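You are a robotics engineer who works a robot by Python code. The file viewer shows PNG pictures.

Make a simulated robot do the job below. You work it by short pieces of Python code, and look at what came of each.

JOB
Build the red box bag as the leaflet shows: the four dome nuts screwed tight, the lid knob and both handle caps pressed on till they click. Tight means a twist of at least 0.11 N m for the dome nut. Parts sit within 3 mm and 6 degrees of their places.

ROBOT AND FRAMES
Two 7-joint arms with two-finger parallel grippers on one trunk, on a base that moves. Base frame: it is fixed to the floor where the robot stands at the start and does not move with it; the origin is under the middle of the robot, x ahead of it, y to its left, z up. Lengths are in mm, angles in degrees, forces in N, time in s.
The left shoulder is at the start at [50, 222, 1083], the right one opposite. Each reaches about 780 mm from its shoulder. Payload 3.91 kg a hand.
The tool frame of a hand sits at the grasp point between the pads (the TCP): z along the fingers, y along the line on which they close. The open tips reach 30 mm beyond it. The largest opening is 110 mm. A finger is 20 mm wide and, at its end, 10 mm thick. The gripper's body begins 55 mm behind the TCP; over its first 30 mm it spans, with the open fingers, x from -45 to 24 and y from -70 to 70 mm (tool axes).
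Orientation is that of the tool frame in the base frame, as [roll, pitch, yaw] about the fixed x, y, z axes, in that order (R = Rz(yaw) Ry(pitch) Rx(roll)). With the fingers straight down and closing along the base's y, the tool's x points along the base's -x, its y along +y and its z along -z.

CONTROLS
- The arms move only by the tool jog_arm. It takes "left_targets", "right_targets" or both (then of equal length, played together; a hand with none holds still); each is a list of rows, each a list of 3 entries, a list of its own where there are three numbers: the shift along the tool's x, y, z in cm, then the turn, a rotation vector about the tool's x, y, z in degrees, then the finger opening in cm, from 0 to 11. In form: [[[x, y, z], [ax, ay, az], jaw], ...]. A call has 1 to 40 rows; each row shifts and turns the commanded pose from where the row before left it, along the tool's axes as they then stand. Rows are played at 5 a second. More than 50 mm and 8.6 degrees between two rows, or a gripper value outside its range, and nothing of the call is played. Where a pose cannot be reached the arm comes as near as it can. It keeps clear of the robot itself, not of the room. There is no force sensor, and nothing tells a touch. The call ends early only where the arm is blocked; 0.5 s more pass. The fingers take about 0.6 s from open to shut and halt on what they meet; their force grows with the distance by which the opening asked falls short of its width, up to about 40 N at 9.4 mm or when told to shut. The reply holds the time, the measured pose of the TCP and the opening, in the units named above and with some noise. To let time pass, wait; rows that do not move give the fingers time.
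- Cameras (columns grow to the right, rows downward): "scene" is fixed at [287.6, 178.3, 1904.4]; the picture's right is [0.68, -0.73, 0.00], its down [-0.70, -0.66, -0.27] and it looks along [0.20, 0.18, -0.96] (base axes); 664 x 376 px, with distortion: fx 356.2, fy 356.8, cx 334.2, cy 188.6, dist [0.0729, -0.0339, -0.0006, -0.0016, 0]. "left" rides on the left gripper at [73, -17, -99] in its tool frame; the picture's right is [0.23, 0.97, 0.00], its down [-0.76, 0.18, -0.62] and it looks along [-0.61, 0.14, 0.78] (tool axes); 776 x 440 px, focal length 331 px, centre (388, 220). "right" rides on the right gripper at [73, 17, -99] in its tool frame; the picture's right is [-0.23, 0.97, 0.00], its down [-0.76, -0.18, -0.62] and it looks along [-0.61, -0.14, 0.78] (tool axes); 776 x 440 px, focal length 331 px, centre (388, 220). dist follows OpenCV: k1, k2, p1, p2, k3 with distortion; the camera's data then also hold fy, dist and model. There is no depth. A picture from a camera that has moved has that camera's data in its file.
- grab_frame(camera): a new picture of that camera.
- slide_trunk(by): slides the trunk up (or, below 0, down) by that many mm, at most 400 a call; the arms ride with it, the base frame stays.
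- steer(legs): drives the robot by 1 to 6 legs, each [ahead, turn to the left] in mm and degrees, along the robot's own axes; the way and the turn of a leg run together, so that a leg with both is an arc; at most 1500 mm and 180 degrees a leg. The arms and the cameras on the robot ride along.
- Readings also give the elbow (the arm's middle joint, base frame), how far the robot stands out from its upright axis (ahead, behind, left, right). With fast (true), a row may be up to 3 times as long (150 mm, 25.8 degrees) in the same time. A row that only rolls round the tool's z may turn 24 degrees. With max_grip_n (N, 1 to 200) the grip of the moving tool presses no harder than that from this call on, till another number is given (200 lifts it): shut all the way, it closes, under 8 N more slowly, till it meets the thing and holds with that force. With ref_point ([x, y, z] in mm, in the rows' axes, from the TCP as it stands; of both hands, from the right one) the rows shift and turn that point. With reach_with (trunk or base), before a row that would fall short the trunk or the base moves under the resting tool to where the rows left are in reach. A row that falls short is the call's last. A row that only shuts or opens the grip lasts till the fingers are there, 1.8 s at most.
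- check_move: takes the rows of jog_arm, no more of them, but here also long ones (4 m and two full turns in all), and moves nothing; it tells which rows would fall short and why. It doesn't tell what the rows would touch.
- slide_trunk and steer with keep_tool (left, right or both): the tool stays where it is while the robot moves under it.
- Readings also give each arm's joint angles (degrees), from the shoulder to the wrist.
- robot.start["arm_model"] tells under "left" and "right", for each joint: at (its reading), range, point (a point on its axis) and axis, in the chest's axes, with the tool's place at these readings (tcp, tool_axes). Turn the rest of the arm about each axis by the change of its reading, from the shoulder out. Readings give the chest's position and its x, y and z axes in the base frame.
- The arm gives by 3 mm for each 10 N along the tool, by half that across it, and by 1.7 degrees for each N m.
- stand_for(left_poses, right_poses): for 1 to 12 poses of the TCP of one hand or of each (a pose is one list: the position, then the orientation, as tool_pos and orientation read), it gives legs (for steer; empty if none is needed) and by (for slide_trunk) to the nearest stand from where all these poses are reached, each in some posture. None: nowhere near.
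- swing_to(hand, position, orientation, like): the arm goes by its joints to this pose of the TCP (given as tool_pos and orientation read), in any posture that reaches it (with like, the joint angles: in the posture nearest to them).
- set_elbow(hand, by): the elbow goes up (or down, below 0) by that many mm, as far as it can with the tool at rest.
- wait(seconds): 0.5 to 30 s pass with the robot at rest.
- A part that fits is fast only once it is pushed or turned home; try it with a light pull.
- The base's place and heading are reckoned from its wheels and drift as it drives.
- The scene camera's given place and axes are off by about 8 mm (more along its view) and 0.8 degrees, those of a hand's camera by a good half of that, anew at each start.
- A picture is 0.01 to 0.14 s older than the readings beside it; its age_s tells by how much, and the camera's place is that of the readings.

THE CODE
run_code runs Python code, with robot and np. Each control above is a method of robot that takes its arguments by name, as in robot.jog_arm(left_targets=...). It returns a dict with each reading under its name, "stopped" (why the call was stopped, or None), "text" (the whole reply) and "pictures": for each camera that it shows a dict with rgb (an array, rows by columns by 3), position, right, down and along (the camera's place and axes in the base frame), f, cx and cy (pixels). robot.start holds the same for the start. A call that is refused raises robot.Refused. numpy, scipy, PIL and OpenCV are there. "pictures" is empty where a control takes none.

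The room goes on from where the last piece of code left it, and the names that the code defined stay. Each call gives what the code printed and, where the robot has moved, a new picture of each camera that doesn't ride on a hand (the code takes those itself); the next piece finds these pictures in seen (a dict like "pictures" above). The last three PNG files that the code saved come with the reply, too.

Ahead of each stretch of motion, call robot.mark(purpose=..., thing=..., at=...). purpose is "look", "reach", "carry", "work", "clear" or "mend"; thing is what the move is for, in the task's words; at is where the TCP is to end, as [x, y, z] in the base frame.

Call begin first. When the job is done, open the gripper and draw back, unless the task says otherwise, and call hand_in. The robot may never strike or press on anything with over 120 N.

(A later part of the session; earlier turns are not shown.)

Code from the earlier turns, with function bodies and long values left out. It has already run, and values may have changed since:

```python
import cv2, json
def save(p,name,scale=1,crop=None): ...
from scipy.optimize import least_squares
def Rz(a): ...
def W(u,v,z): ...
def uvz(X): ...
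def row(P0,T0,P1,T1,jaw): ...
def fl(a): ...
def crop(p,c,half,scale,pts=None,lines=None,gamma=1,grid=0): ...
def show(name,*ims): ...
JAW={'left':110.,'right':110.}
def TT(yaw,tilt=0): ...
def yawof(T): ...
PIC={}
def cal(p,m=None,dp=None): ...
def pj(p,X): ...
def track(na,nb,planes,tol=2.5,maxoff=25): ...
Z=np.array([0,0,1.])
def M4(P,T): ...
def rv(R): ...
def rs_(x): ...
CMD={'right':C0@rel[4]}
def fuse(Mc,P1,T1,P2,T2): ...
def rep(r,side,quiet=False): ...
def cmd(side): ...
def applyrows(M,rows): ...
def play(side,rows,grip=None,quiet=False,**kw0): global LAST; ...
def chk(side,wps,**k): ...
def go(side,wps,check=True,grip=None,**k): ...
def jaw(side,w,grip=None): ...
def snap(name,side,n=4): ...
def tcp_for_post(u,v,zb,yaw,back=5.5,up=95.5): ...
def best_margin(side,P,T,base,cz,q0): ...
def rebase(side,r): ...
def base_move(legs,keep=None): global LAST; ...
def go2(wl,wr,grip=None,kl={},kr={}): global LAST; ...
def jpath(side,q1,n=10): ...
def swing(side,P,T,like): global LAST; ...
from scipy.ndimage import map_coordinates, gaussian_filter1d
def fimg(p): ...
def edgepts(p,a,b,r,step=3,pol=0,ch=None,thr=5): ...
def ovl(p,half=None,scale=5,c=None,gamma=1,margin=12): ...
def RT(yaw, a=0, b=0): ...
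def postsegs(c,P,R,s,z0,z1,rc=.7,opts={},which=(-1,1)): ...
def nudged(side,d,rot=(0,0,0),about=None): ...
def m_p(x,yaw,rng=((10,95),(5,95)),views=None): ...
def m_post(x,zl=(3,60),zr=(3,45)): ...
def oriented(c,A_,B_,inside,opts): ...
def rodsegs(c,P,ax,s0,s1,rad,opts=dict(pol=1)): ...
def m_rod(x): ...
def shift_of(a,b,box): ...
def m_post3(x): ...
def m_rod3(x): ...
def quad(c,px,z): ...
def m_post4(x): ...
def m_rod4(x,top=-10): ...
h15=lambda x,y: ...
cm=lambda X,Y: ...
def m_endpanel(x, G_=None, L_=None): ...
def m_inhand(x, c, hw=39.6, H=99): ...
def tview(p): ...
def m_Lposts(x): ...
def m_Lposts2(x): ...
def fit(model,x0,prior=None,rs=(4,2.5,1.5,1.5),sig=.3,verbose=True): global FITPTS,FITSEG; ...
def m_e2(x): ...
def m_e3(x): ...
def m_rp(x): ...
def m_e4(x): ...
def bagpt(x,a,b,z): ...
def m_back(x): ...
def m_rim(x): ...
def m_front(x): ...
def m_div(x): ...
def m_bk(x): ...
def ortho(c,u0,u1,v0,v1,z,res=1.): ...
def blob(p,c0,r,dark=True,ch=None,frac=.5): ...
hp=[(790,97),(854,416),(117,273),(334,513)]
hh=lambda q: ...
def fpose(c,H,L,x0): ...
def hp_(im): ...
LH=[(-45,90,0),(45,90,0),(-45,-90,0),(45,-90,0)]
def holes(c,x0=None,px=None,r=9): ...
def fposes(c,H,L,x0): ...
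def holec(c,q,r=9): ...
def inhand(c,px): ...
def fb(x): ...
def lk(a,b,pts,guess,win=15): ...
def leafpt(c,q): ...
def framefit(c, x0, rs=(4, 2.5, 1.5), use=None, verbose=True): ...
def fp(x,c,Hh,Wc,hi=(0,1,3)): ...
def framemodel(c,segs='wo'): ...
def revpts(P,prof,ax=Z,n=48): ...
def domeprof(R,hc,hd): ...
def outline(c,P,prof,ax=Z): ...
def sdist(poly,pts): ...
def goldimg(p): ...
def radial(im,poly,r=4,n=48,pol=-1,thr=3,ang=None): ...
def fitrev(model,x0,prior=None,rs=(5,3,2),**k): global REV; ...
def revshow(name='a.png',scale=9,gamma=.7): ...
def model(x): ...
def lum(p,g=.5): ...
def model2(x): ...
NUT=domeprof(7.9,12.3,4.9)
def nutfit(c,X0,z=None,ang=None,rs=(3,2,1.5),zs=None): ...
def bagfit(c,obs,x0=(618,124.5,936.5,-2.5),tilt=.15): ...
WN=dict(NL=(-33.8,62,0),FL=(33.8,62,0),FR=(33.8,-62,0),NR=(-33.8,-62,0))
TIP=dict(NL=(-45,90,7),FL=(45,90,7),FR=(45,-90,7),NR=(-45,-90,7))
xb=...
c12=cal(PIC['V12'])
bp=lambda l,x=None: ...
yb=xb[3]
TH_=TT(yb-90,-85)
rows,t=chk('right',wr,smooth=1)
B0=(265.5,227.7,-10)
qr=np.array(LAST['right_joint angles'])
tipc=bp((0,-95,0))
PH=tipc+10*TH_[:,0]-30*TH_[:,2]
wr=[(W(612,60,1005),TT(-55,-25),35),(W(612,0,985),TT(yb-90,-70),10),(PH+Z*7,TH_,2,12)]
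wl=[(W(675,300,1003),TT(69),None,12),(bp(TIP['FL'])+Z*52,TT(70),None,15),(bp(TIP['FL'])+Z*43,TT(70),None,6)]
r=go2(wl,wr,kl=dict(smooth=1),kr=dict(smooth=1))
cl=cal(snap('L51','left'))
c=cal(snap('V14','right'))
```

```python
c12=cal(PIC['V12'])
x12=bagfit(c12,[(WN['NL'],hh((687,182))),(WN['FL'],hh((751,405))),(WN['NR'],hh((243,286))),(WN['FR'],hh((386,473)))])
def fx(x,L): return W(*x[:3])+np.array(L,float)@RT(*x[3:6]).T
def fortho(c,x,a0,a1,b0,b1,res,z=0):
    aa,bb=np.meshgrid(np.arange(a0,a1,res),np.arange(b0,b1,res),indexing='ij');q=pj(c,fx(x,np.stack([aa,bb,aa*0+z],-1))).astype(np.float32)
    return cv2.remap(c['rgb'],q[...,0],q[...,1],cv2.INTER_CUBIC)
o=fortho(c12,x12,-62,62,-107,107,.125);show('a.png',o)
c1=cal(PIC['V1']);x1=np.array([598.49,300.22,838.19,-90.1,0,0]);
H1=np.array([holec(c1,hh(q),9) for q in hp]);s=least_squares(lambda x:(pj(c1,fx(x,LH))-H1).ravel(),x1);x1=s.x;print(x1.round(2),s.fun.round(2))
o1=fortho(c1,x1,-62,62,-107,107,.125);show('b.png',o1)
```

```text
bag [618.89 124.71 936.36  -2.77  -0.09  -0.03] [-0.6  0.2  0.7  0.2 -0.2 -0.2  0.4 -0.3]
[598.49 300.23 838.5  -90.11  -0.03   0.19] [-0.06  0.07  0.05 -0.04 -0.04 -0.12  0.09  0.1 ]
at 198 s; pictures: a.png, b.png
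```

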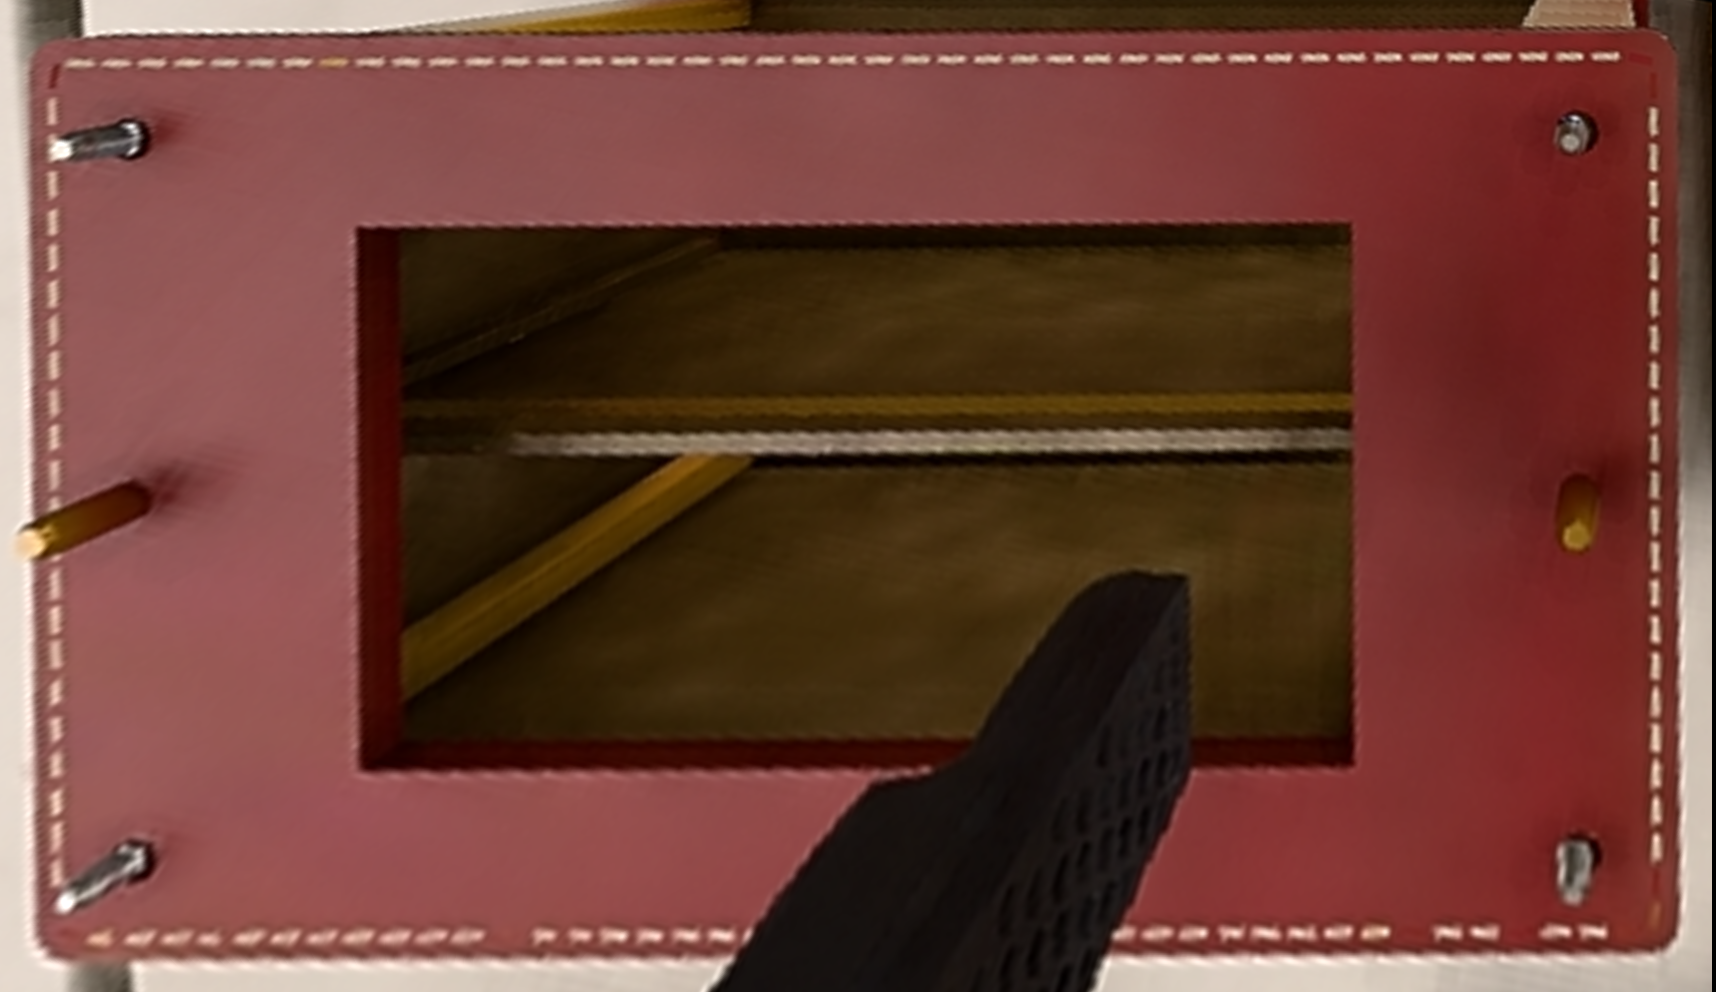

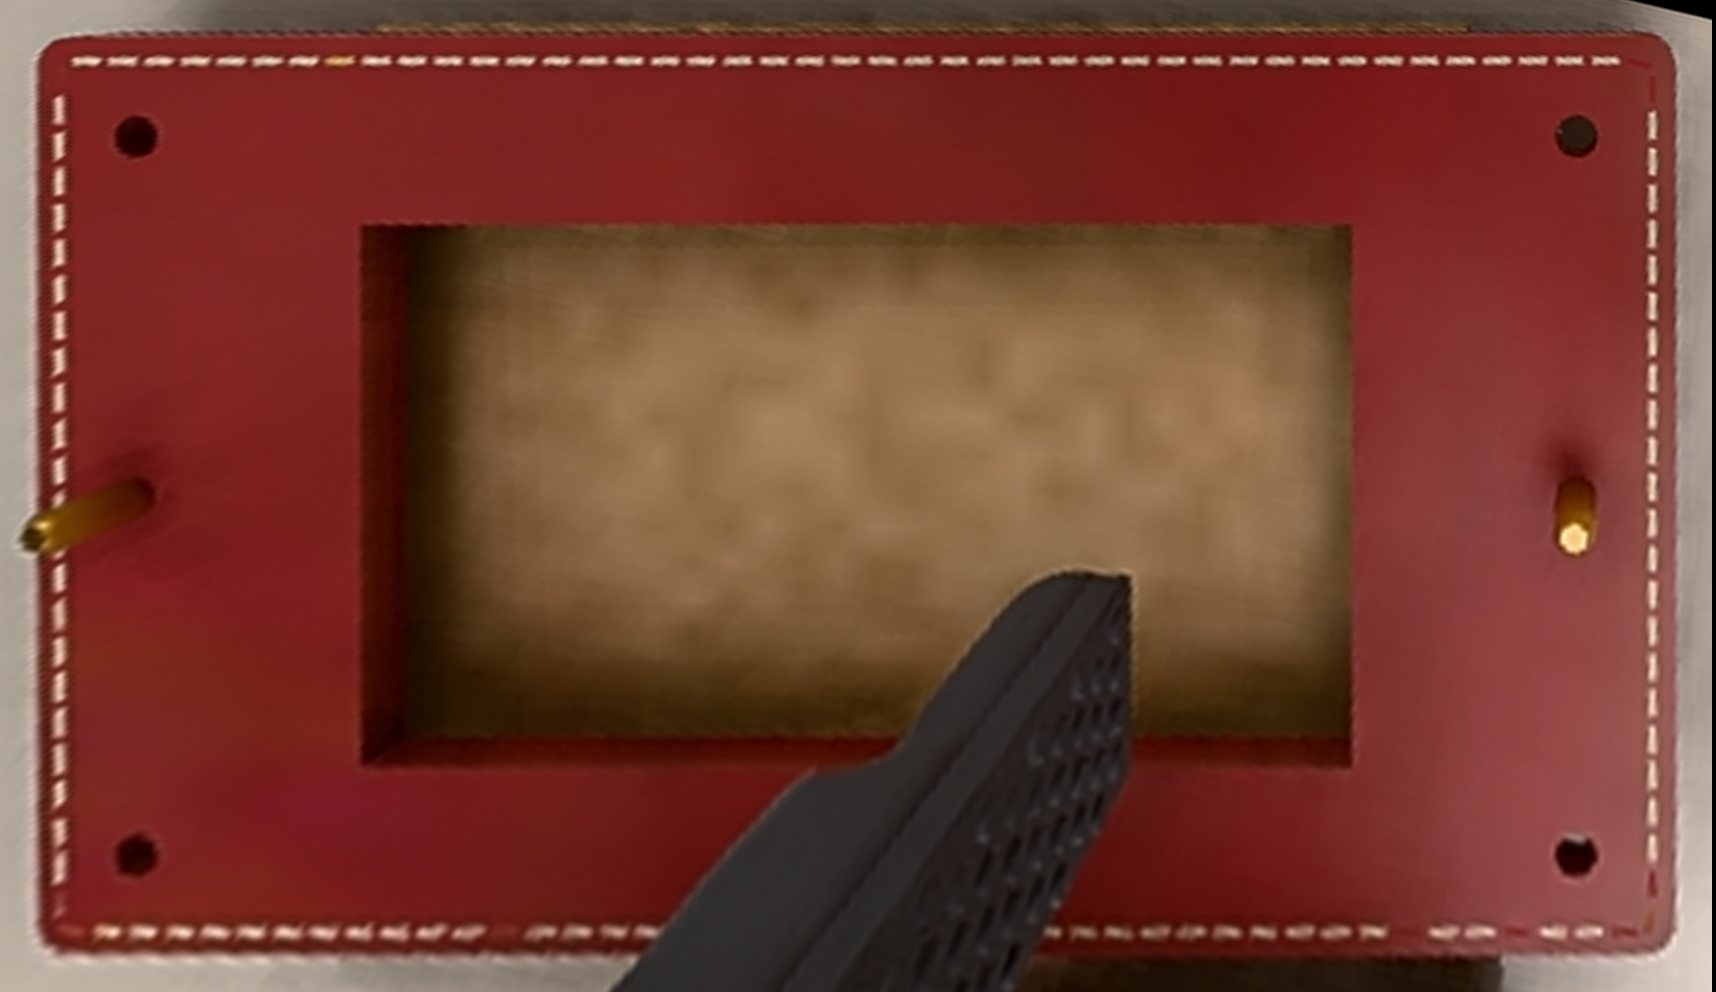

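```python
from scipy.signal import find_peaks
def strip(c,x,ax,off,half=2.2,res=.15):
    s=np.arange(-101,101,res) if ax==1 else np.arange(-56,56,res);d=np.arange(-half,half+.01,res)
    ss,dd=np.meshgrid(s,d,indexing='ij');L=np.stack([dd+off,ss,ss*0] if ax==1 else [ss,dd+off,ss*0],-1)
    q=pj(c,fx(x,L));g=c['rgb'][...,1].astype(float)
    return s,d,map_coordinates(g,[q[...,1],q[...,0]],order=1,cval=0)
DASH=[]
for ax,off in [(1,-54.45),(1,54.45),(0,-99.5),(0,99.5)]:
    s_,d_,g=strip(c1,x1,ax,off,.6);p=gaussian_filter1d(g.mean(1),.9/.15);pk,_=find_peaks(p,height=120,prominence=3,distance=22)
    ss=s_[pk];k=np.round((ss-ss[0])/4.53);A=np.polyfit(k,ss,1);k=np.round((ss-A[1])/A[0]);A=np.polyfit(k,ss,1)
    print(ax,off,len(ss),A.round(3),np.abs(np.polyval(A,k)-ss).max().round(2))
    for kk in np.arange(k.min(),k.max()+1): t=np.polyval(A,kk);DASH.append((ax,off,t))
def framepose(c,x0,tilt=.25,its=(2.0,1.6,1.4),verbose=True,zp=None,dash=None):
    x=np.array(x0,float);g=c['rgb'][...,1].astype(float);R_=c['rgb'][...,0].astype(float);DD=dash or DASH
    for half in its:
        obs=[]
        for ax,off,t in DD:
            e=np.array([0,1.,0]) if ax==1 else np.array([1.,0,0]);n=np.array([1.,0,0]) if ax==1 else np.array([0,1.,0]);L0=e*t+n*off
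            q0=pj(c,fx(x,L0))
            if not(6<q0[0]<770 and 6<q0[1]<434) or (fx(x,L0)-c['position'])@c['along']<30: continue
            s_=np.linspace(-4.53,4.53,37)[:-1];d_=np.arange(-half,half+.01,.1);q=pj(c,fx(x,L0+s_[:,None,None]*e+d_[None,:,None]*n))
            G=map_coordinates(g,[q[...,1],q[...,0]],order=1);Rr=map_coordinates(R_,[q[...,1],q[...,0]],order=1)
            pr=G[9:27].mean(0);k=int(np.argmax(pr));inn=0 if off>0 else -1
            if k<3 or k>len(pr)-4 or pr[k]-max(pr[:k].min(),pr[k:].min())<14 or Rr[9:27,inn].mean()<1.3*G[9:27,inn].mean(): continue
            lv=pr[k]-.5*(pr[k]-max(pr[:k].min(),pr[k:].min()));a=k;b=k
            while pr[a-1]>lv and a>1:a-=1
            while b<len(pr)-2 and pr[b+1]>lv:b+=1
            w=pr[a:b+1]-lv;dc=(w*d_[a:b+1]).sum()/w.sum()
            al=G[:,a:b+1].mean(1);z=(al*np.exp(2j*np.pi*s_/4.53)).mean();sc_=np.angle(z)/2/np.pi*4.53
            obs.append((L0,pj(c,fx(x,L0+e*sc_+n*dc)) if abs(z)>4 else pj(c,fx(x,L0+n*dc)),e,abs(z)>4))
        L=np.array([o[0] for o in obs]);Q=np.array([o[1] for o in obs]);E=np.array([o[2] for o in obs]);ok=np.array([o[3] for o in obs])
        t_=pj(c,fx(x,L+E))-pj(c,fx(x,L));t_/=np.linalg.norm(t_,axis=1)[:,None];n_=np.stack([-t_[:,1],t_[:,0]],1)
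        def f(y):
            r=pj(c,fx(y,L))-Q;return np.r_[(r*n_).sum(1)/.25,(r*t_).sum(1)*ok/.5,y[4:6]/tilt*3,[(y[2]-zp[0])/zp[1]] if zp else []]
        xs=x.copy();s=least_squares(lambda d:f(xs+d-1),np.ones(6),loss='cauchy');x=xs+s.x-1
    if verbose: print('frame',x.round(2),'n',len(obs),ok.sum(),'mad',(np.median(abs(s.fun[:len(obs)]))*.25).round(2),(np.median(abs(s.fun[len(obs):2*len(obs)][ok]))*.5).round(2) if ok.any() else None)
    return x
print(framepose(c1,x1)-x1)
x12=framepose(c12,x12);x13=framepose(cal(PIC['V13']),xb)
xr=bagfit(c,[(WN['NL'],hh((709,184))),(WN['FL'],hh((870,146))),(WN['NR'],hh((685,360))),(WN['FR'],hh((927,309)))]);xr=framepose(c,xr)
xl=bagfit(cl,[(WN['FL'],hh((818,157))),(WN['NL'],hh((1153,133))),(TIP['NL'],hh((1180,271)))]);xl=framepose(cl,xl)
show('a.png',fortho(c,xr,-62,62,-107,107,.15));show('b.png',fortho(cl,xl,-62,62,-107,107,.15))
```

```text
1 -54.45 27 [  4.52 -96.14] 0.13
1 54.45 13 [  4.52 -93.65] 0.31
0 -99.5 20 [  4.51 -48.43] 0.3
0 99.5 21 [  4.52 -46.37] 0.29
frame [598.5  300.24 838.55 -90.1   -0.02   0.22] n 114 114 mad 0.02 0.08
[0.01 0.01 0.06 0.01 0.01 0.03]
frame [618.66 125.01 937.17  -2.51  -0.11   0.02] n 113 113 mad 0.02 0.09
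frame [618.07 125.57 937.2   -2.6   -0.05   0.08] n 94 94 mad 0.03 0.11
bag [618.39 125.56 938.18  -2.42  -0.07  -0.  ] [ 0.1  0.1 -0.2 -0.5  0.1 -0.2 -0.   0.4]
frame [618.03 125.74 938.33  -2.29   0.05   0.12] n 97 96 mad 0.03 0.09
bag [616.78 123.71 937.55  -2.67  -0.03  -0.01] [ 0.2 -0.1 -1.1 -0.4  0.4  0.6]
frame [616.85 124.22 937.92  -2.67  -0.03   0.  ] n 39 39 mad 0.03 0.11
at 198 s; pictures: a.png, b.png
```

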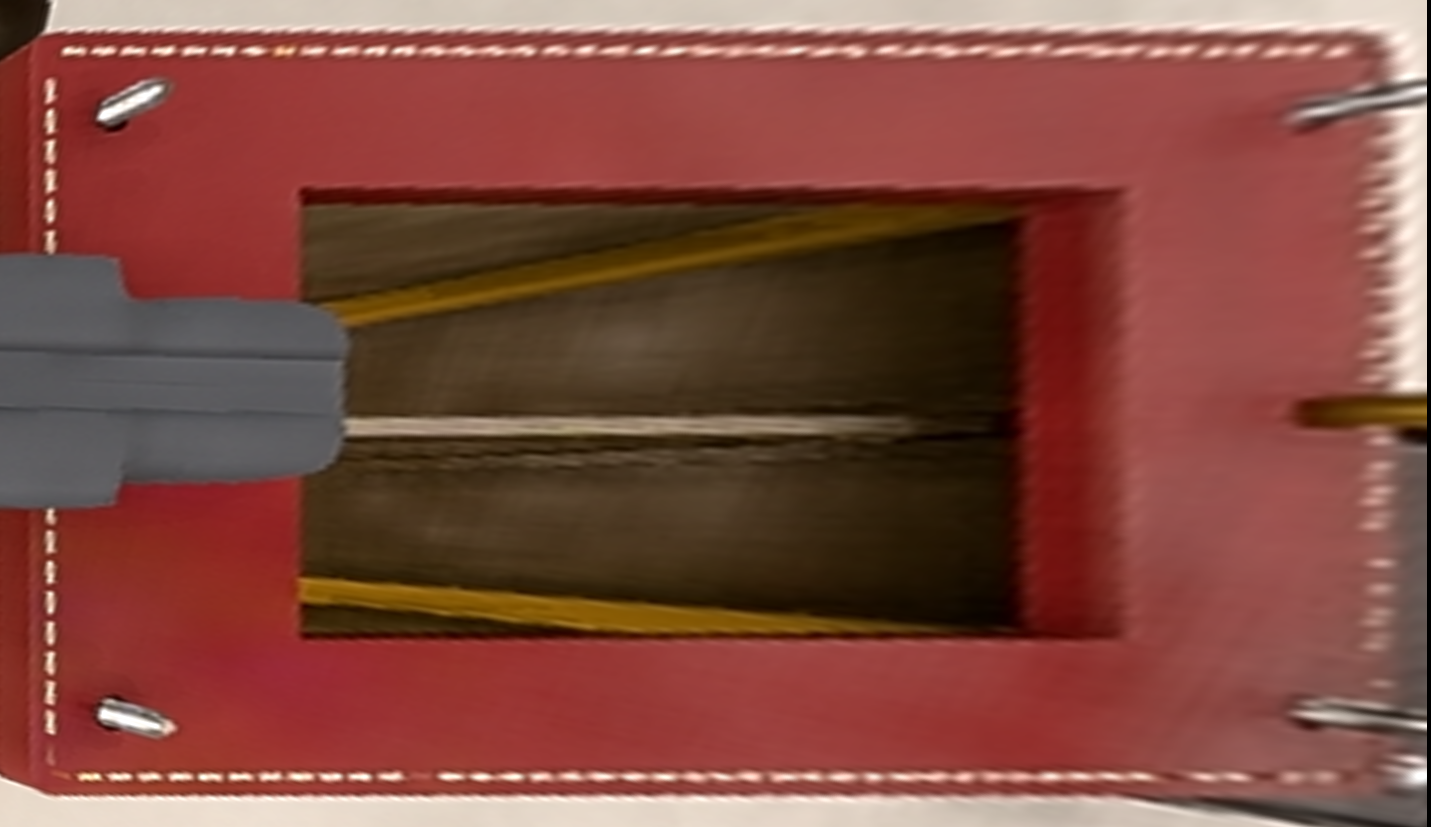

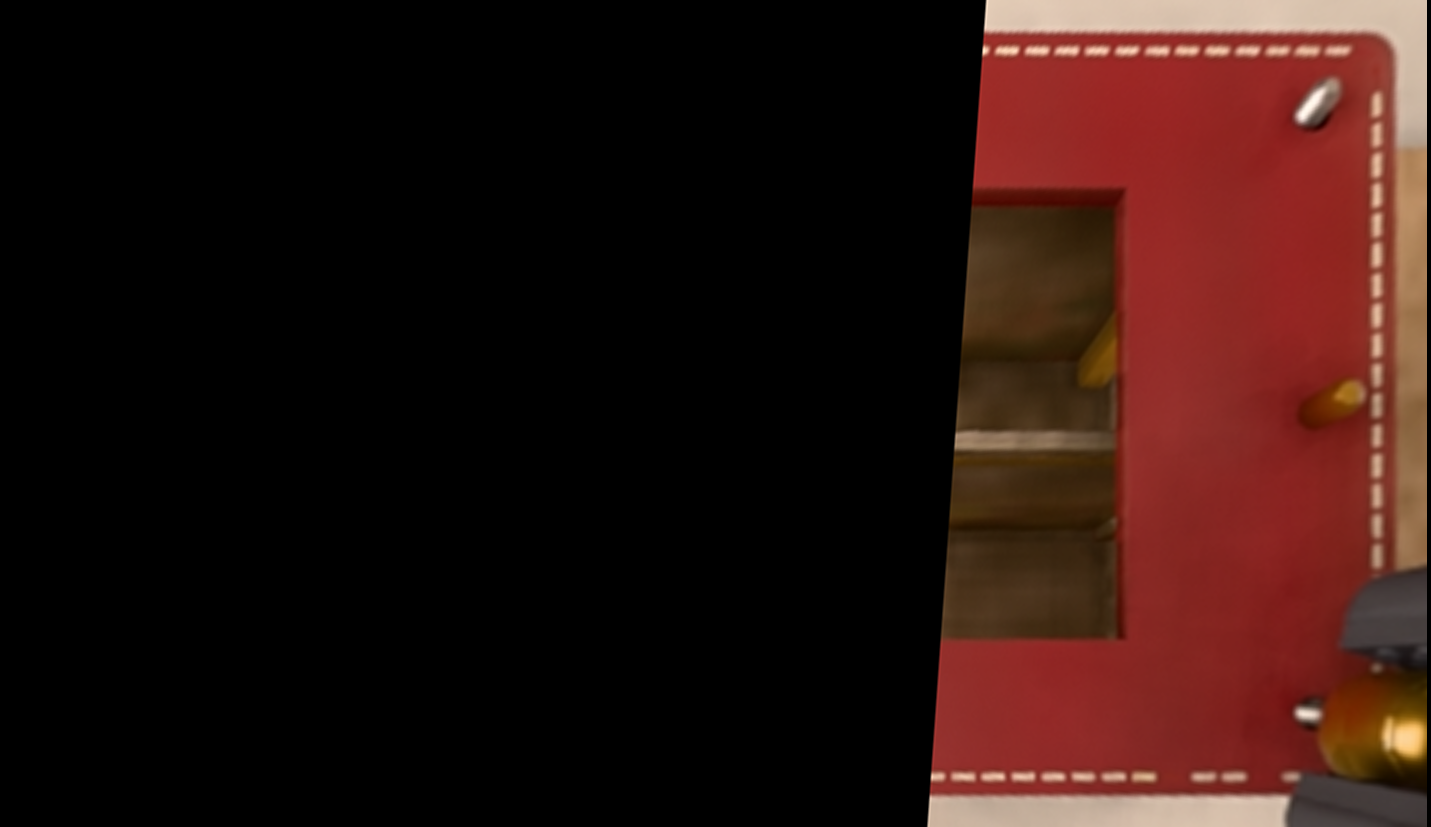

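```python
def infr(c,x):
    R_=RT(*x[3:6]);o=W(*x[:3]);d=dict(c)
    d['position']=R_.T@(c['position']-o)
    for k in ['right','down','along']: d[k]=R_.T@c[k]
    d['P']=R_.T@(c['P']-o);d['T']=R_.T@c['T'];return d
fr,fl_,f12=infr(c,xr),infr(cl,xl),infr(c12,x12)
print('right tcp',fr['P'].round(2),'tip low edge',(fr['P']+fr['T']@np.array([-10,0,30])).round(2),'left tcp',fl_['P'].round(2))
RODP=[(2,0),(2,4.3),(1.15,6.3)]
ims=[]
for k,l in TIP.items():
    for f_ in [f12,fr]:
        o=outline(f_,np.array([l[0],l[1]-.5,0]),RODP);ims.append(crop(f_,o.mean(0),13,8,lines=list(zip(o,np.roll(o,-1,0))),gamma=.8))
show('a.png',*ims)
def nutfit2(cams,X0,prof=None,rs=(3,2,1.5),angs=None):
    prof=prof or NUT;gs=[lum(c_) for c_ in cams]
    m=lambda x:[(c_,g,(np.array(x[:3]),prof),dict(ang=a,pol=0)) for c_,g,a in zip(cams,gs,angs or [None]*len(cams))]
    return fitrev(m,X0,rs=rs,thr=2)
X0=fl_['P']+fl_['T']@np.array([.6,-.2,33]);print(X0.round(2))
TB=lambda a:(50<a<130) or (225<a<315)
X=nutfit2([fl_,fr],X0,angs=[TB,None]);print(X.round(2),'in tool',(fl_['T'].T@(X-fl_['P'])).round(2));revshow('b.png',scale=12)
```

```text
right tcp [  -0.11 -125.28   17.78] tip low edge [  0.13 -96.3    5.13] left tcp [46.64 91.65 47.9 ]
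[46.76 91.05 14.9 ]
n [20, 43] mad [0.26 0.38]
[46.03 90.99 15.14] in tool [ 0.88  0.48 32.75]
at 198 s; pictures: a.png, b.png
```

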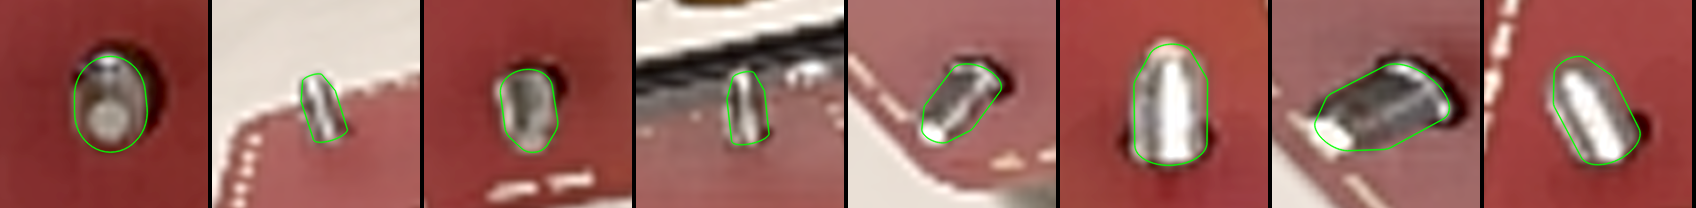

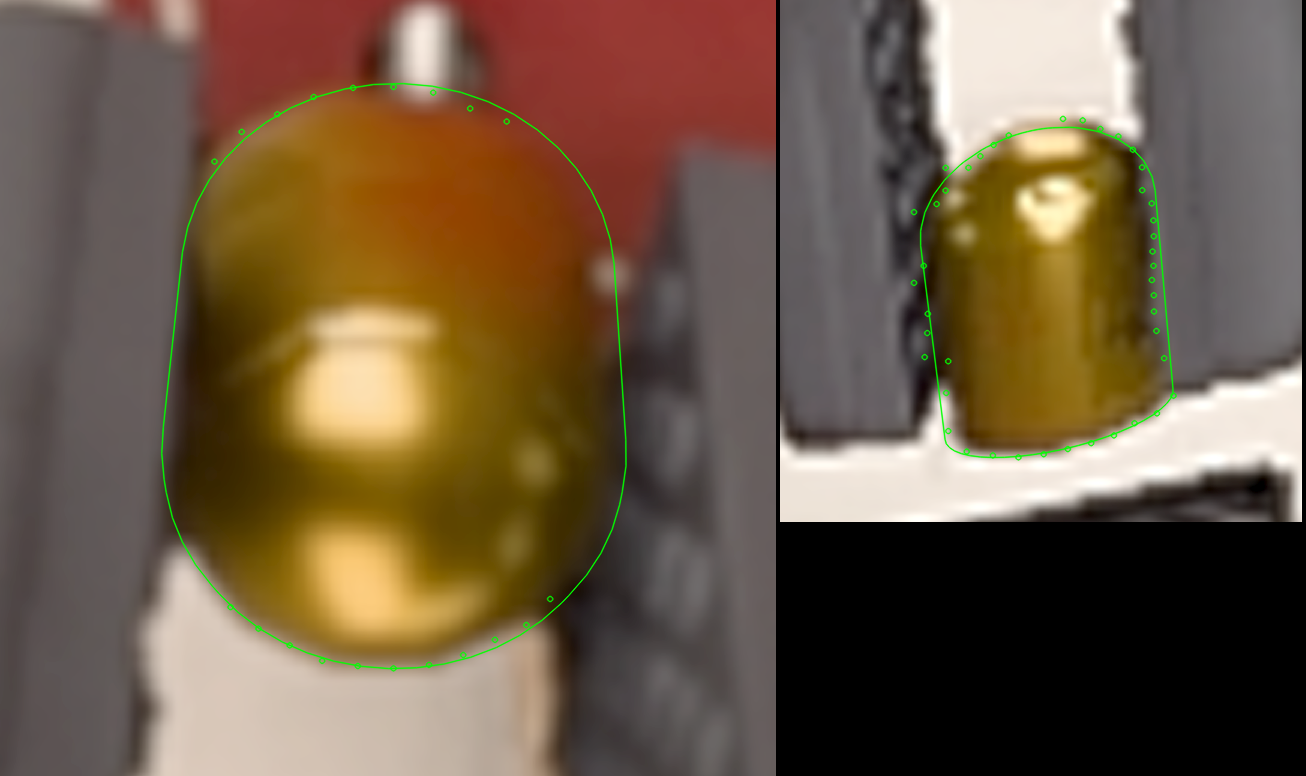

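```python
def fv(d,x=None): return uvz(RT((xr if x is None else x)[3])@np.array(d,float))
ROD={k:np.array([l[0]-.2,l[1]-.5,6.3]) for k,l in TIP.items()}
robot.mark(purpose='carry',thing='first dome nut',at=fl(cmd('left')[0]-Z*9))
r=go2([nudged('left',fv((-1.5,-1.4,-6.8)))+(None,3)],[nudged('right',fv((0,1.3,-7.8)))+(None,3)])
NT=np.array([.9,.2,32.8])
def look(n,nut=True,verbose=True,show_=True):
    global c,cl,xr,xl,fr,fl_
    cl=cal(snap('L%d'%n,'left'));c=cal(snap('V%d'%n,'right'))
    xr=framepose(c,xr,verbose=verbose);xl=framepose(cl,xl,verbose=verbose);fr,fl_=infr(c,xr),infr(cl,xl)
    print('R tip',(fr['P']+fr['T']@np.array([-10,0,30])).round(2),'L tcp',fl_['P'].round(2),'nut by tool',(fl_['P']+fl_['T']@NT).round(2),'axis',np.degrees(fl_['T'][:2,2]).round(2))
look(52)
X=nutfit2([fl_,fr],fl_['P']+fl_['T']@NT,angs=[TB,None]);print(X.round(2),ROD['FL'],'in tool',(fl_['T'].T@(X-fl_['P'])).round(2));revshow('b.png',scale=12)
save(c,'r.png',2)
```

```text
left cmd [666.0, 211.8, 979.7] yaw 70.0 | cam-cmd [-0.9, 1.0, -0.3] rd-cmd [0.4, 1.9, -1.1] rot [0.07, -0.14, 0.17] w 15.2 q [84, 26, -82, 106, 87, -97, 160] elb [645.0, 502.0, 1133.0] cz 1157.2 t 199.3 
right cmd [612.8, 2.7, 948.3] yaw -92.7 | cam-cmd [0.5, 0.1, 2.5] rd-cmd [0.3, -0.2, 2.7] rot [0.34, -0.11, -0.07] w 0.0 q [53, 65, -79, 97, -14, 63, -111] elb [351.0, -275.0, 1071.0] cz 1157.2 t 199.3 
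frame [618.74 125.61 937.46  -2.3    0.06   0.14] n 95 92 mad 0.03 0.1
frame [616.68 124.02 938.42  -2.65  -0.02   0.01] n 38 38 mad 0.03 0.1
R tip [ -0.6  -94.02  -0.24] L tcp [45.13 90.65 40.93] nut by tool [44.74 89.9   8.13] axis [0.12 0.07]
n [21, 37] mad [0.24 0.75]
[44.53 90.72  7.05] [44.8 89.5  6.3] in tool [ 0.18  0.65 33.88]
at 199 s; pictures: scene, b.png, r.png
```

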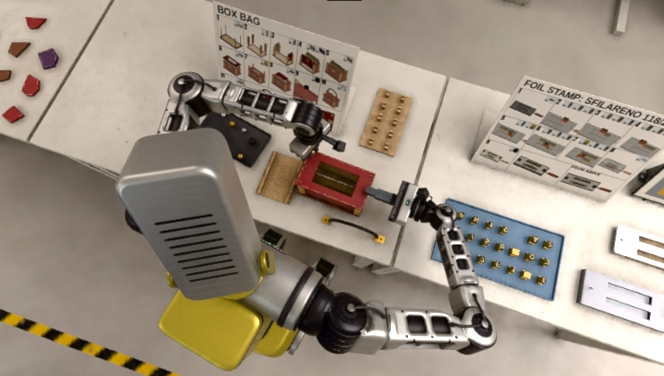

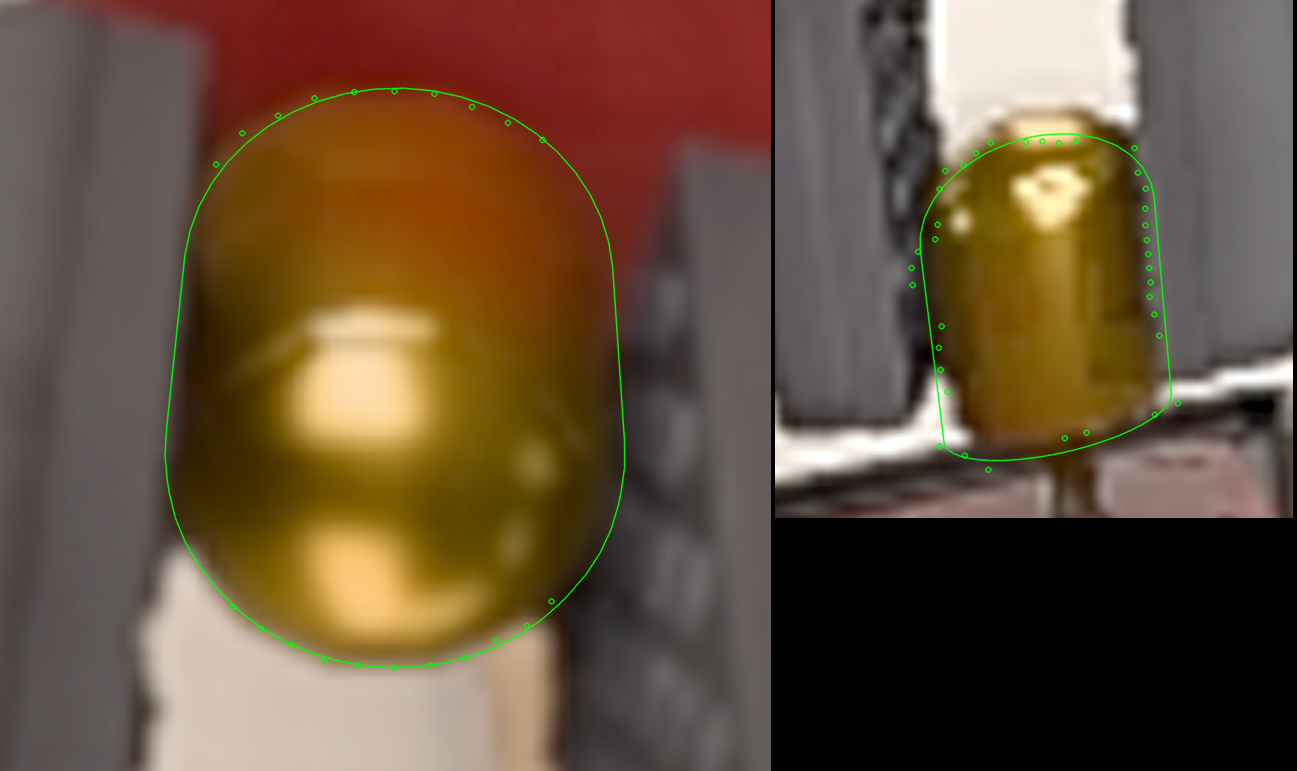

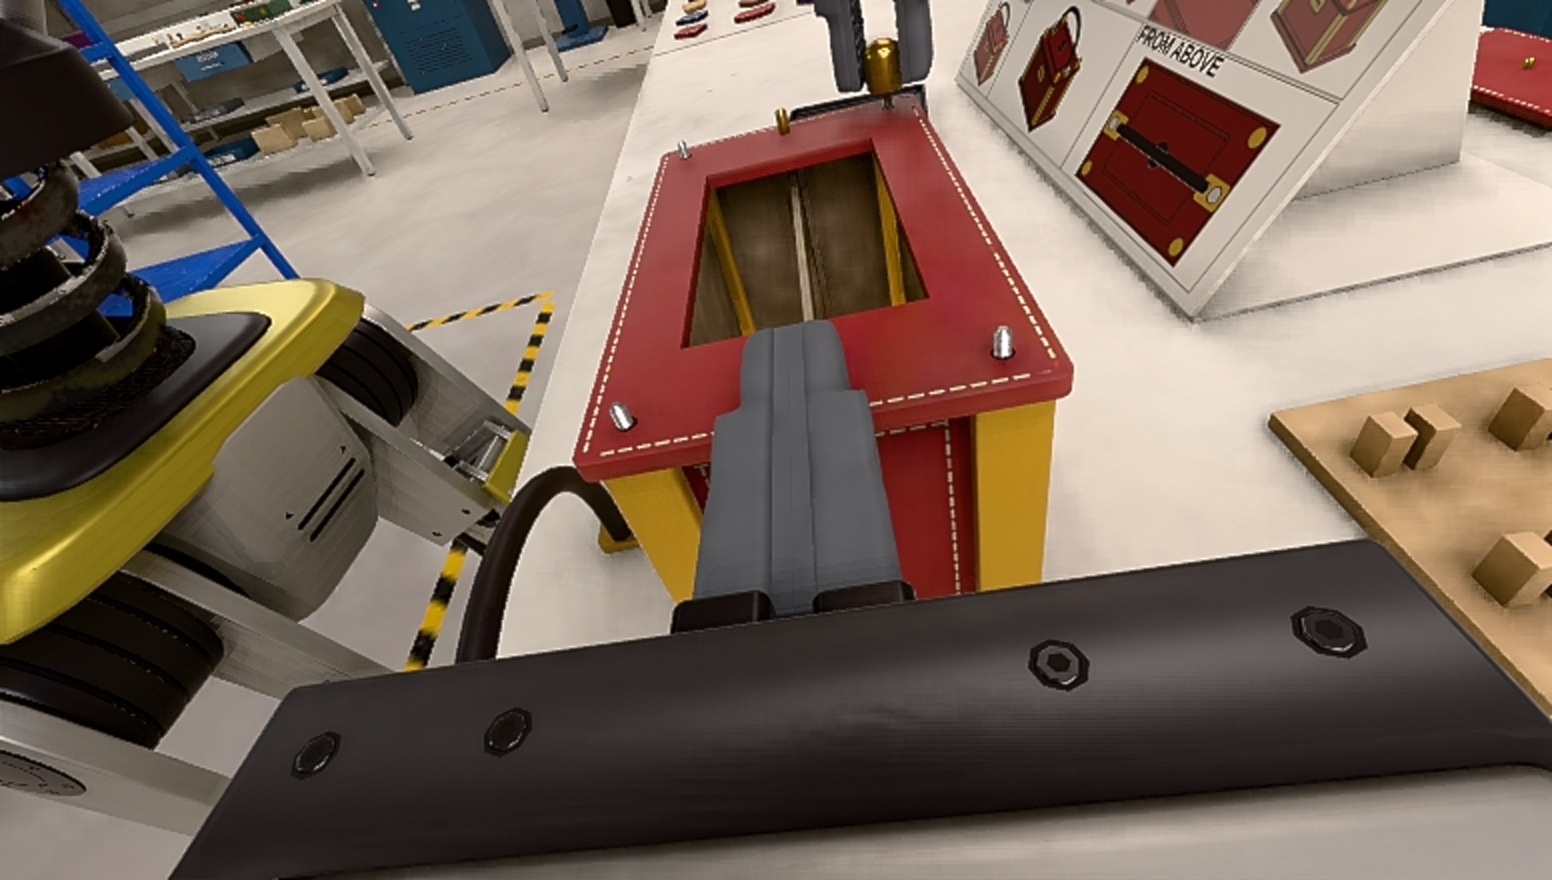

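```python
r=go('left',[nudged('left',fv((0,-.3,-5.6)))+(None,2)])
look(53)
def nutview(name='a.png',k='FL',extra=()):
    q=pj(fr,ROD[k]+[0,0,3]);hs=22 if k[1]=='L' else 45
    pts=[pj(fr,ROD[k]*[1,1,0]+[0,-7.9,z]) for z in (0,2,4,6)]
    show(name,crop(fl_,(383,168),45,6,gamma=.7),crop(fr,q,hs,540/2/hs,gamma=.7,pts=pts),*extra)
nutview()
```

```text
left cmd [666.0, 211.5, 974.1] yaw 70.0 | cam-cmd [1.2, -0.6, 1.2] rd-cmd [0.2, 1.7, 0.6] rot [0.0, -0.14, 0.13] w 15.2 q [84, 26, -82, 106, 86, -97, 160] elb [644.0, 498.0, 1132.0] cz 1157.2 t 200.4 
frame [618.78 125.59 937.53  -2.31   0.07   0.12] n 95 91 mad 0.03 0.1
frame [617.11 124.23 937.56  -2.67  -0.05   0.01] n 39 39 mad 0.02 0.1
R tip [ -0.63 -94.    -0.3 ] L tcp [45.09 89.72 37.04] nut by tool [44.71 88.95  4.24] axis [0.12 0.05]
at 200 s; pictures: scene, a.png
```

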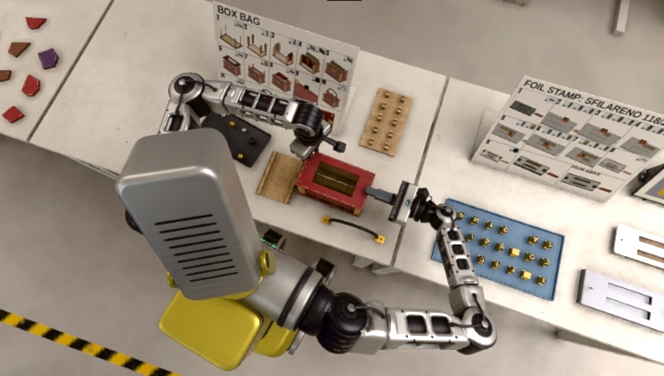

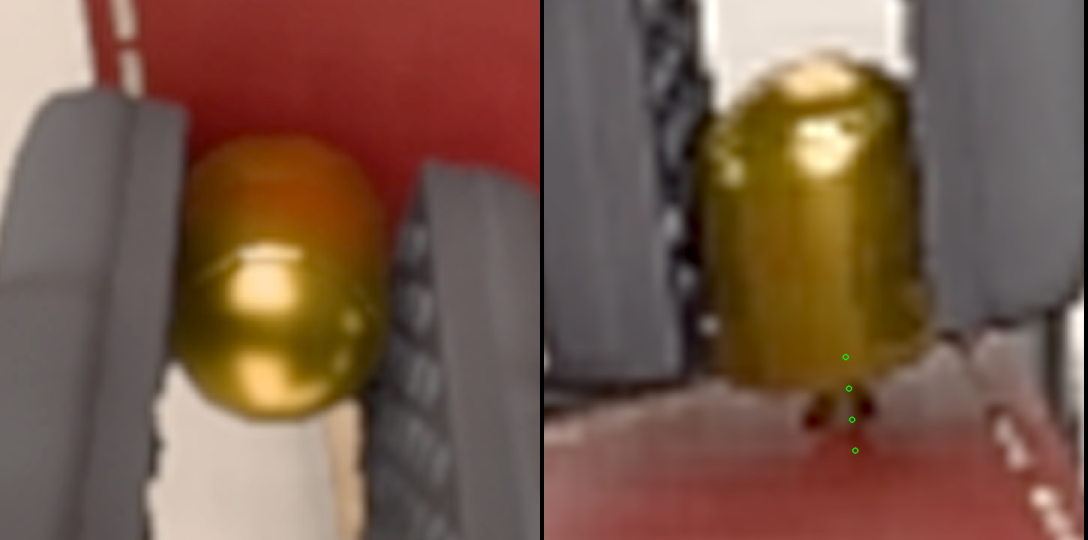

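```python
FAST={}
def twrows(side,deg,dz=0,axis=None,rate=16,jawf=None,shift=(0,0,0)):
    P,T=cmd(side);A=P+T@np.array([*(NT[:2] if axis is None else axis),0.])
    n=int(np.ceil(abs(deg)/rate+.9));v=np.ones(n);v[0]=.6;v[-1]=.5;t=np.cumsum(v)/v.sum()
    rows=[];P0,T0=P,T
    for s_ in t:
        R_=Rz(-deg*s_);P1=A+R_@(P-A)-Z*dz*s_+W(*shift)*s_;T1=R_@T
        rows.append(row(P0,T0,P1,T1,JAW[side] if jawf is None else jawf(s_)));P0,T0=P1,T1
    return rows
def twist(side,deg,dz=0,grip=None,**k):
    rows=twrows(side,deg,dz,**k)
    t=robot.check_move(**{side+'_targets':rows})['text']
    if 'every row is in reach' not in t: print(t);raise RuntimeError('reach')
    try: r=play(side,rows,grip,**FAST)
    except robot.Refused as e:
        print('refused:',str(e)[:200]);raise
    if r['stopped']: raise RuntimeError('stopped')
    return r
robot.mark(purpose='work',thing='first dome nut',at=fl(cmd('left')[0]-Z*3))
r=twist('left',180,1.2)
look(54);nutview()
save(cl,'l.png',2)
```

```text
left cmd [665.0, 209.9, 972.9] yaw -110.0 | cam-cmd [1.5, 2.2, 0.6] rd-cmd [2.5, 1.7, -0.6] rot [-0.15, -0.02, -0.08] w 15.2 q [85, 26, -84, 106, 86, -95, -20] elb [646.0, 498.0, 1139.0] cz 1164.5 t 203.5 
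frame [618.79 125.56 937.52  -2.43   0.05   0.06] n 96 90 mad 0.03 0.11
frame [617.47 124.43 937.3   -2.71   0.     0.02] n 33 32 mad 0.03 0.16
R tip [ -0.45 -93.97  -0.31] L tcp [44.42 88.62 35.57] nut by tool [44.9  89.35  2.77] axis [ 0.05 -0.12]
at 203 s; pictures: scene, a.png, l.png
```

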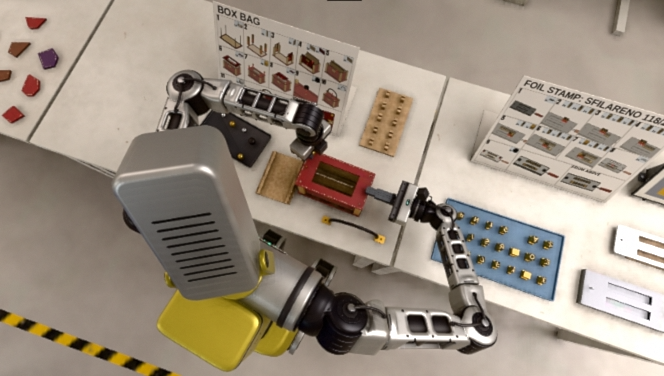

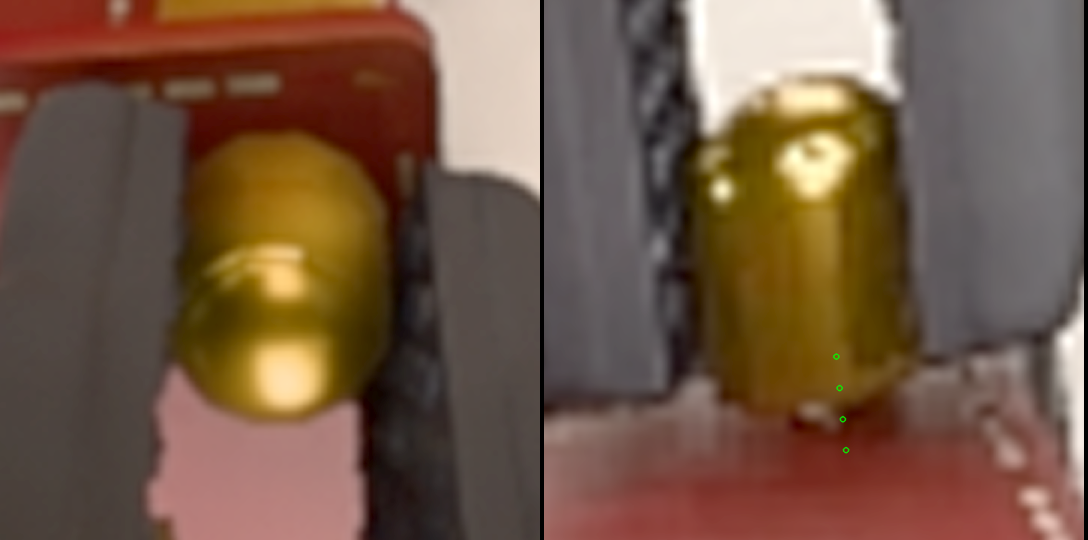

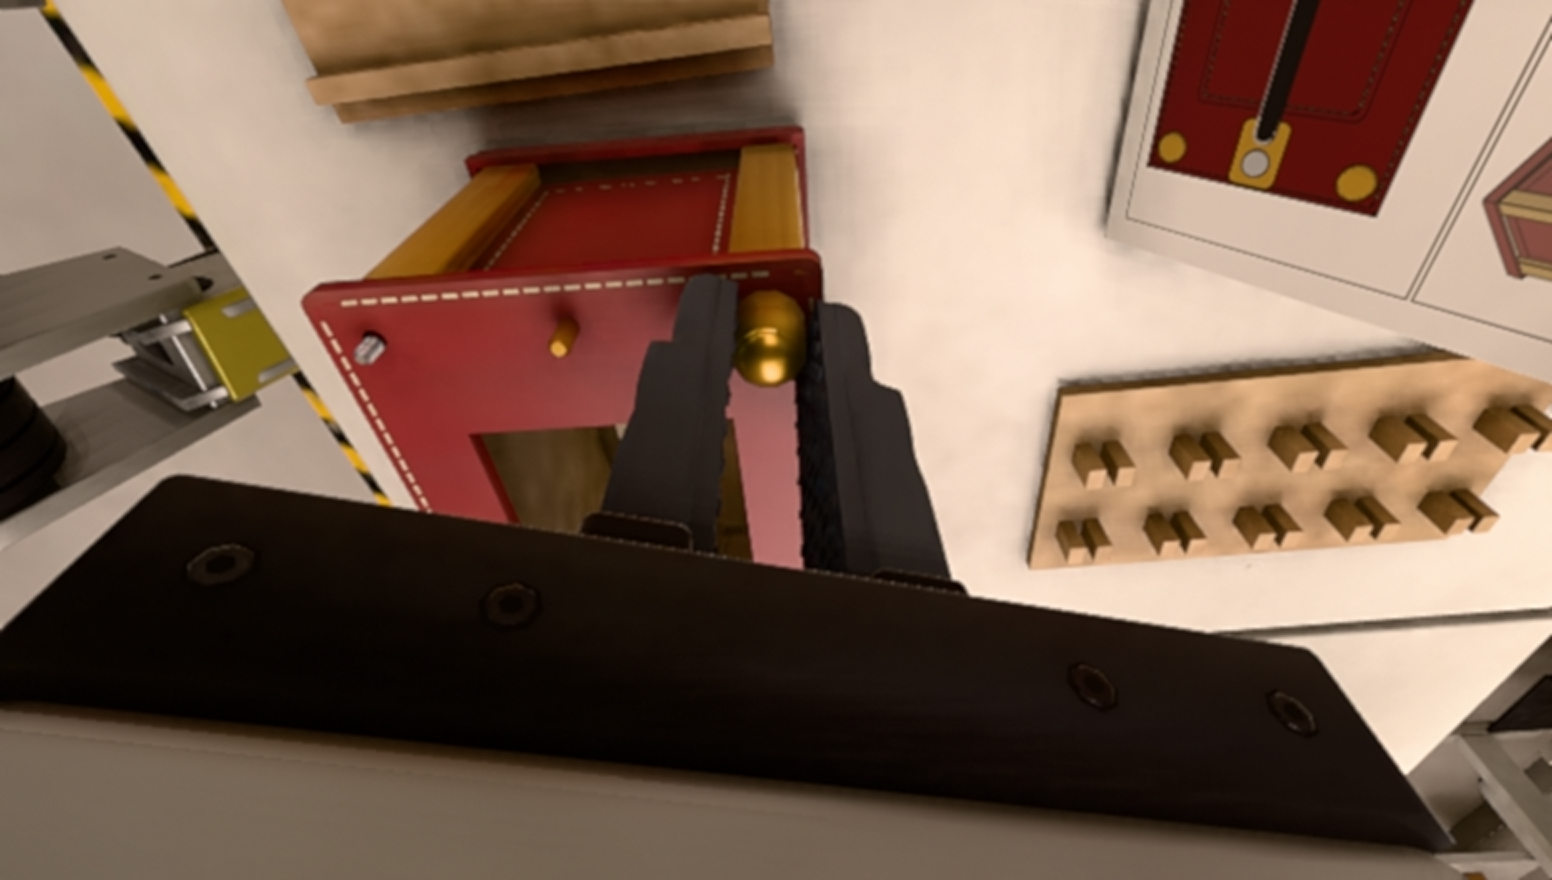

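```python
NT=np.array([.7,.1,32.8])
def relyaw(): 
    T=fl_['T'];y=T[:,1];return (np.degrees(np.arctan2(-y[0],y[1]))+xr[3]-yawof(CMD['left'][:3,:3])+180)%360-180
print('relyaw',relyaw())
r=twist('left',140,1.1)
look(55);print('relyaw',relyaw());nutview()
```

```text
relyaw 0.21931444490675744
left cmd [665.2, 211.2, 971.8] yaw 110.0 | cam-cmd [1.4, 0.5, -0.3] rd-cmd [1.4, 1.8, 1.2] rot [0.01, -0.14, 0.06] w 15.2 q [86, 26, -86, 106, 87, -93, -160] elb [646.0, 501.0, 1147.0] cz 1165.4 t 205.9 
frame [619.12 125.54 937.47  -2.44   0.04   0.1 ] n 94 89 mad 0.03 0.11
frame [617.02 124.03 936.35  -2.83   0.05   0.01] n 48 48 mad 0.02 0.07
R tip [ -0.76 -93.97  -0.29] L tcp [44.48 90.12 35.63] nut by tool [44.73 89.42  2.83] axis [ 0.12 -0.04]
relyaw 0.43452961795475176
at 206 s; pictures: scene, a.png
```

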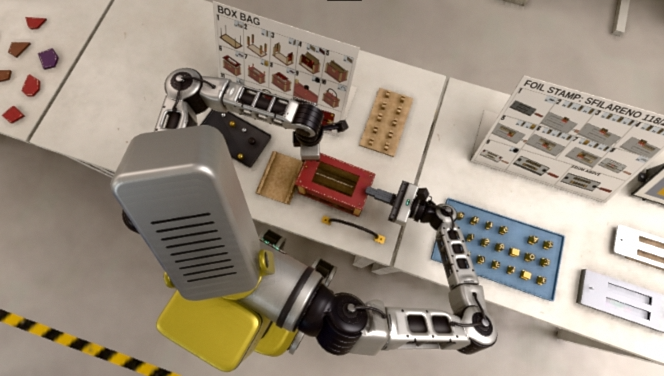

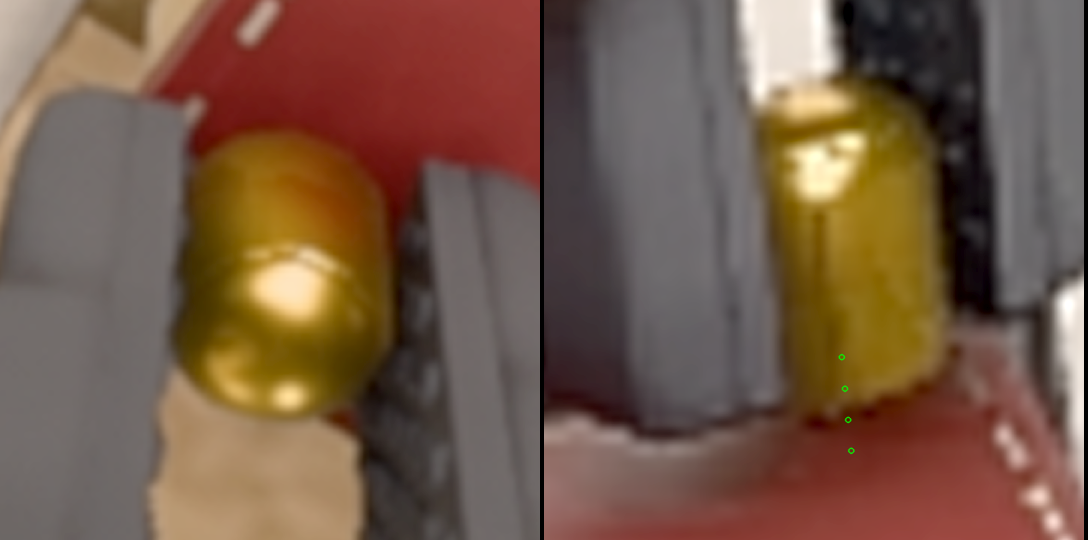

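```python
fl55=fl_;fr55=fr
r=jaw('left',24)
look(56);print('relyaw',relyaw());print('spring',(fl_['P']-fl55['P']).round(2),rv(fl_['T']@fl55['T'].T).round(3))
show('b.png',*[crop(PIC['L%d'%n],(384,170),30,7,gamma=.6) for n in (52,54,55,56)])
show('c.png',*[np.vstack([crop(PIC['V%d'%n],(441,38),22,9,gamma=.7),crop(PIC['V%d'%n],(501,171),22,9,gamma=.7)]) for n in (52,54,55,56)])
nutview()
```

```text
left cmd [665.2, 211.2, 971.8] yaw 110.0 | cam-cmd [1.1, 0.9, 0.4] rd-cmd [1.2, 1.7, -1.5] rot [0.02, -0.09, -0.13] w 24.3 q [86, 26, -86, 106, 87, -93, -160] elb [646.0, 501.0, 1147.0] cz 1165.4 t 206.5 
frame [619.07 125.55 937.54  -2.44   0.06   0.09] n 97 90 mad 0.03 0.14
frame [617.49 124.27 937.    -2.78   0.07  -0.03] n 47 47 mad 0.02 0.06
R tip [ -0.71 -93.97  -0.32] L tcp [44.02 89.9  34.31] nut by tool [44.22 89.19  1.51] axis [ 0.04 -0.05]
relyaw 0.23798933970374492
spring [-0.46 -0.22 -1.31] [-0.01  0.08 -0.2 ]
at 207 s; pictures: scene, b.png, c.png, a.png
```

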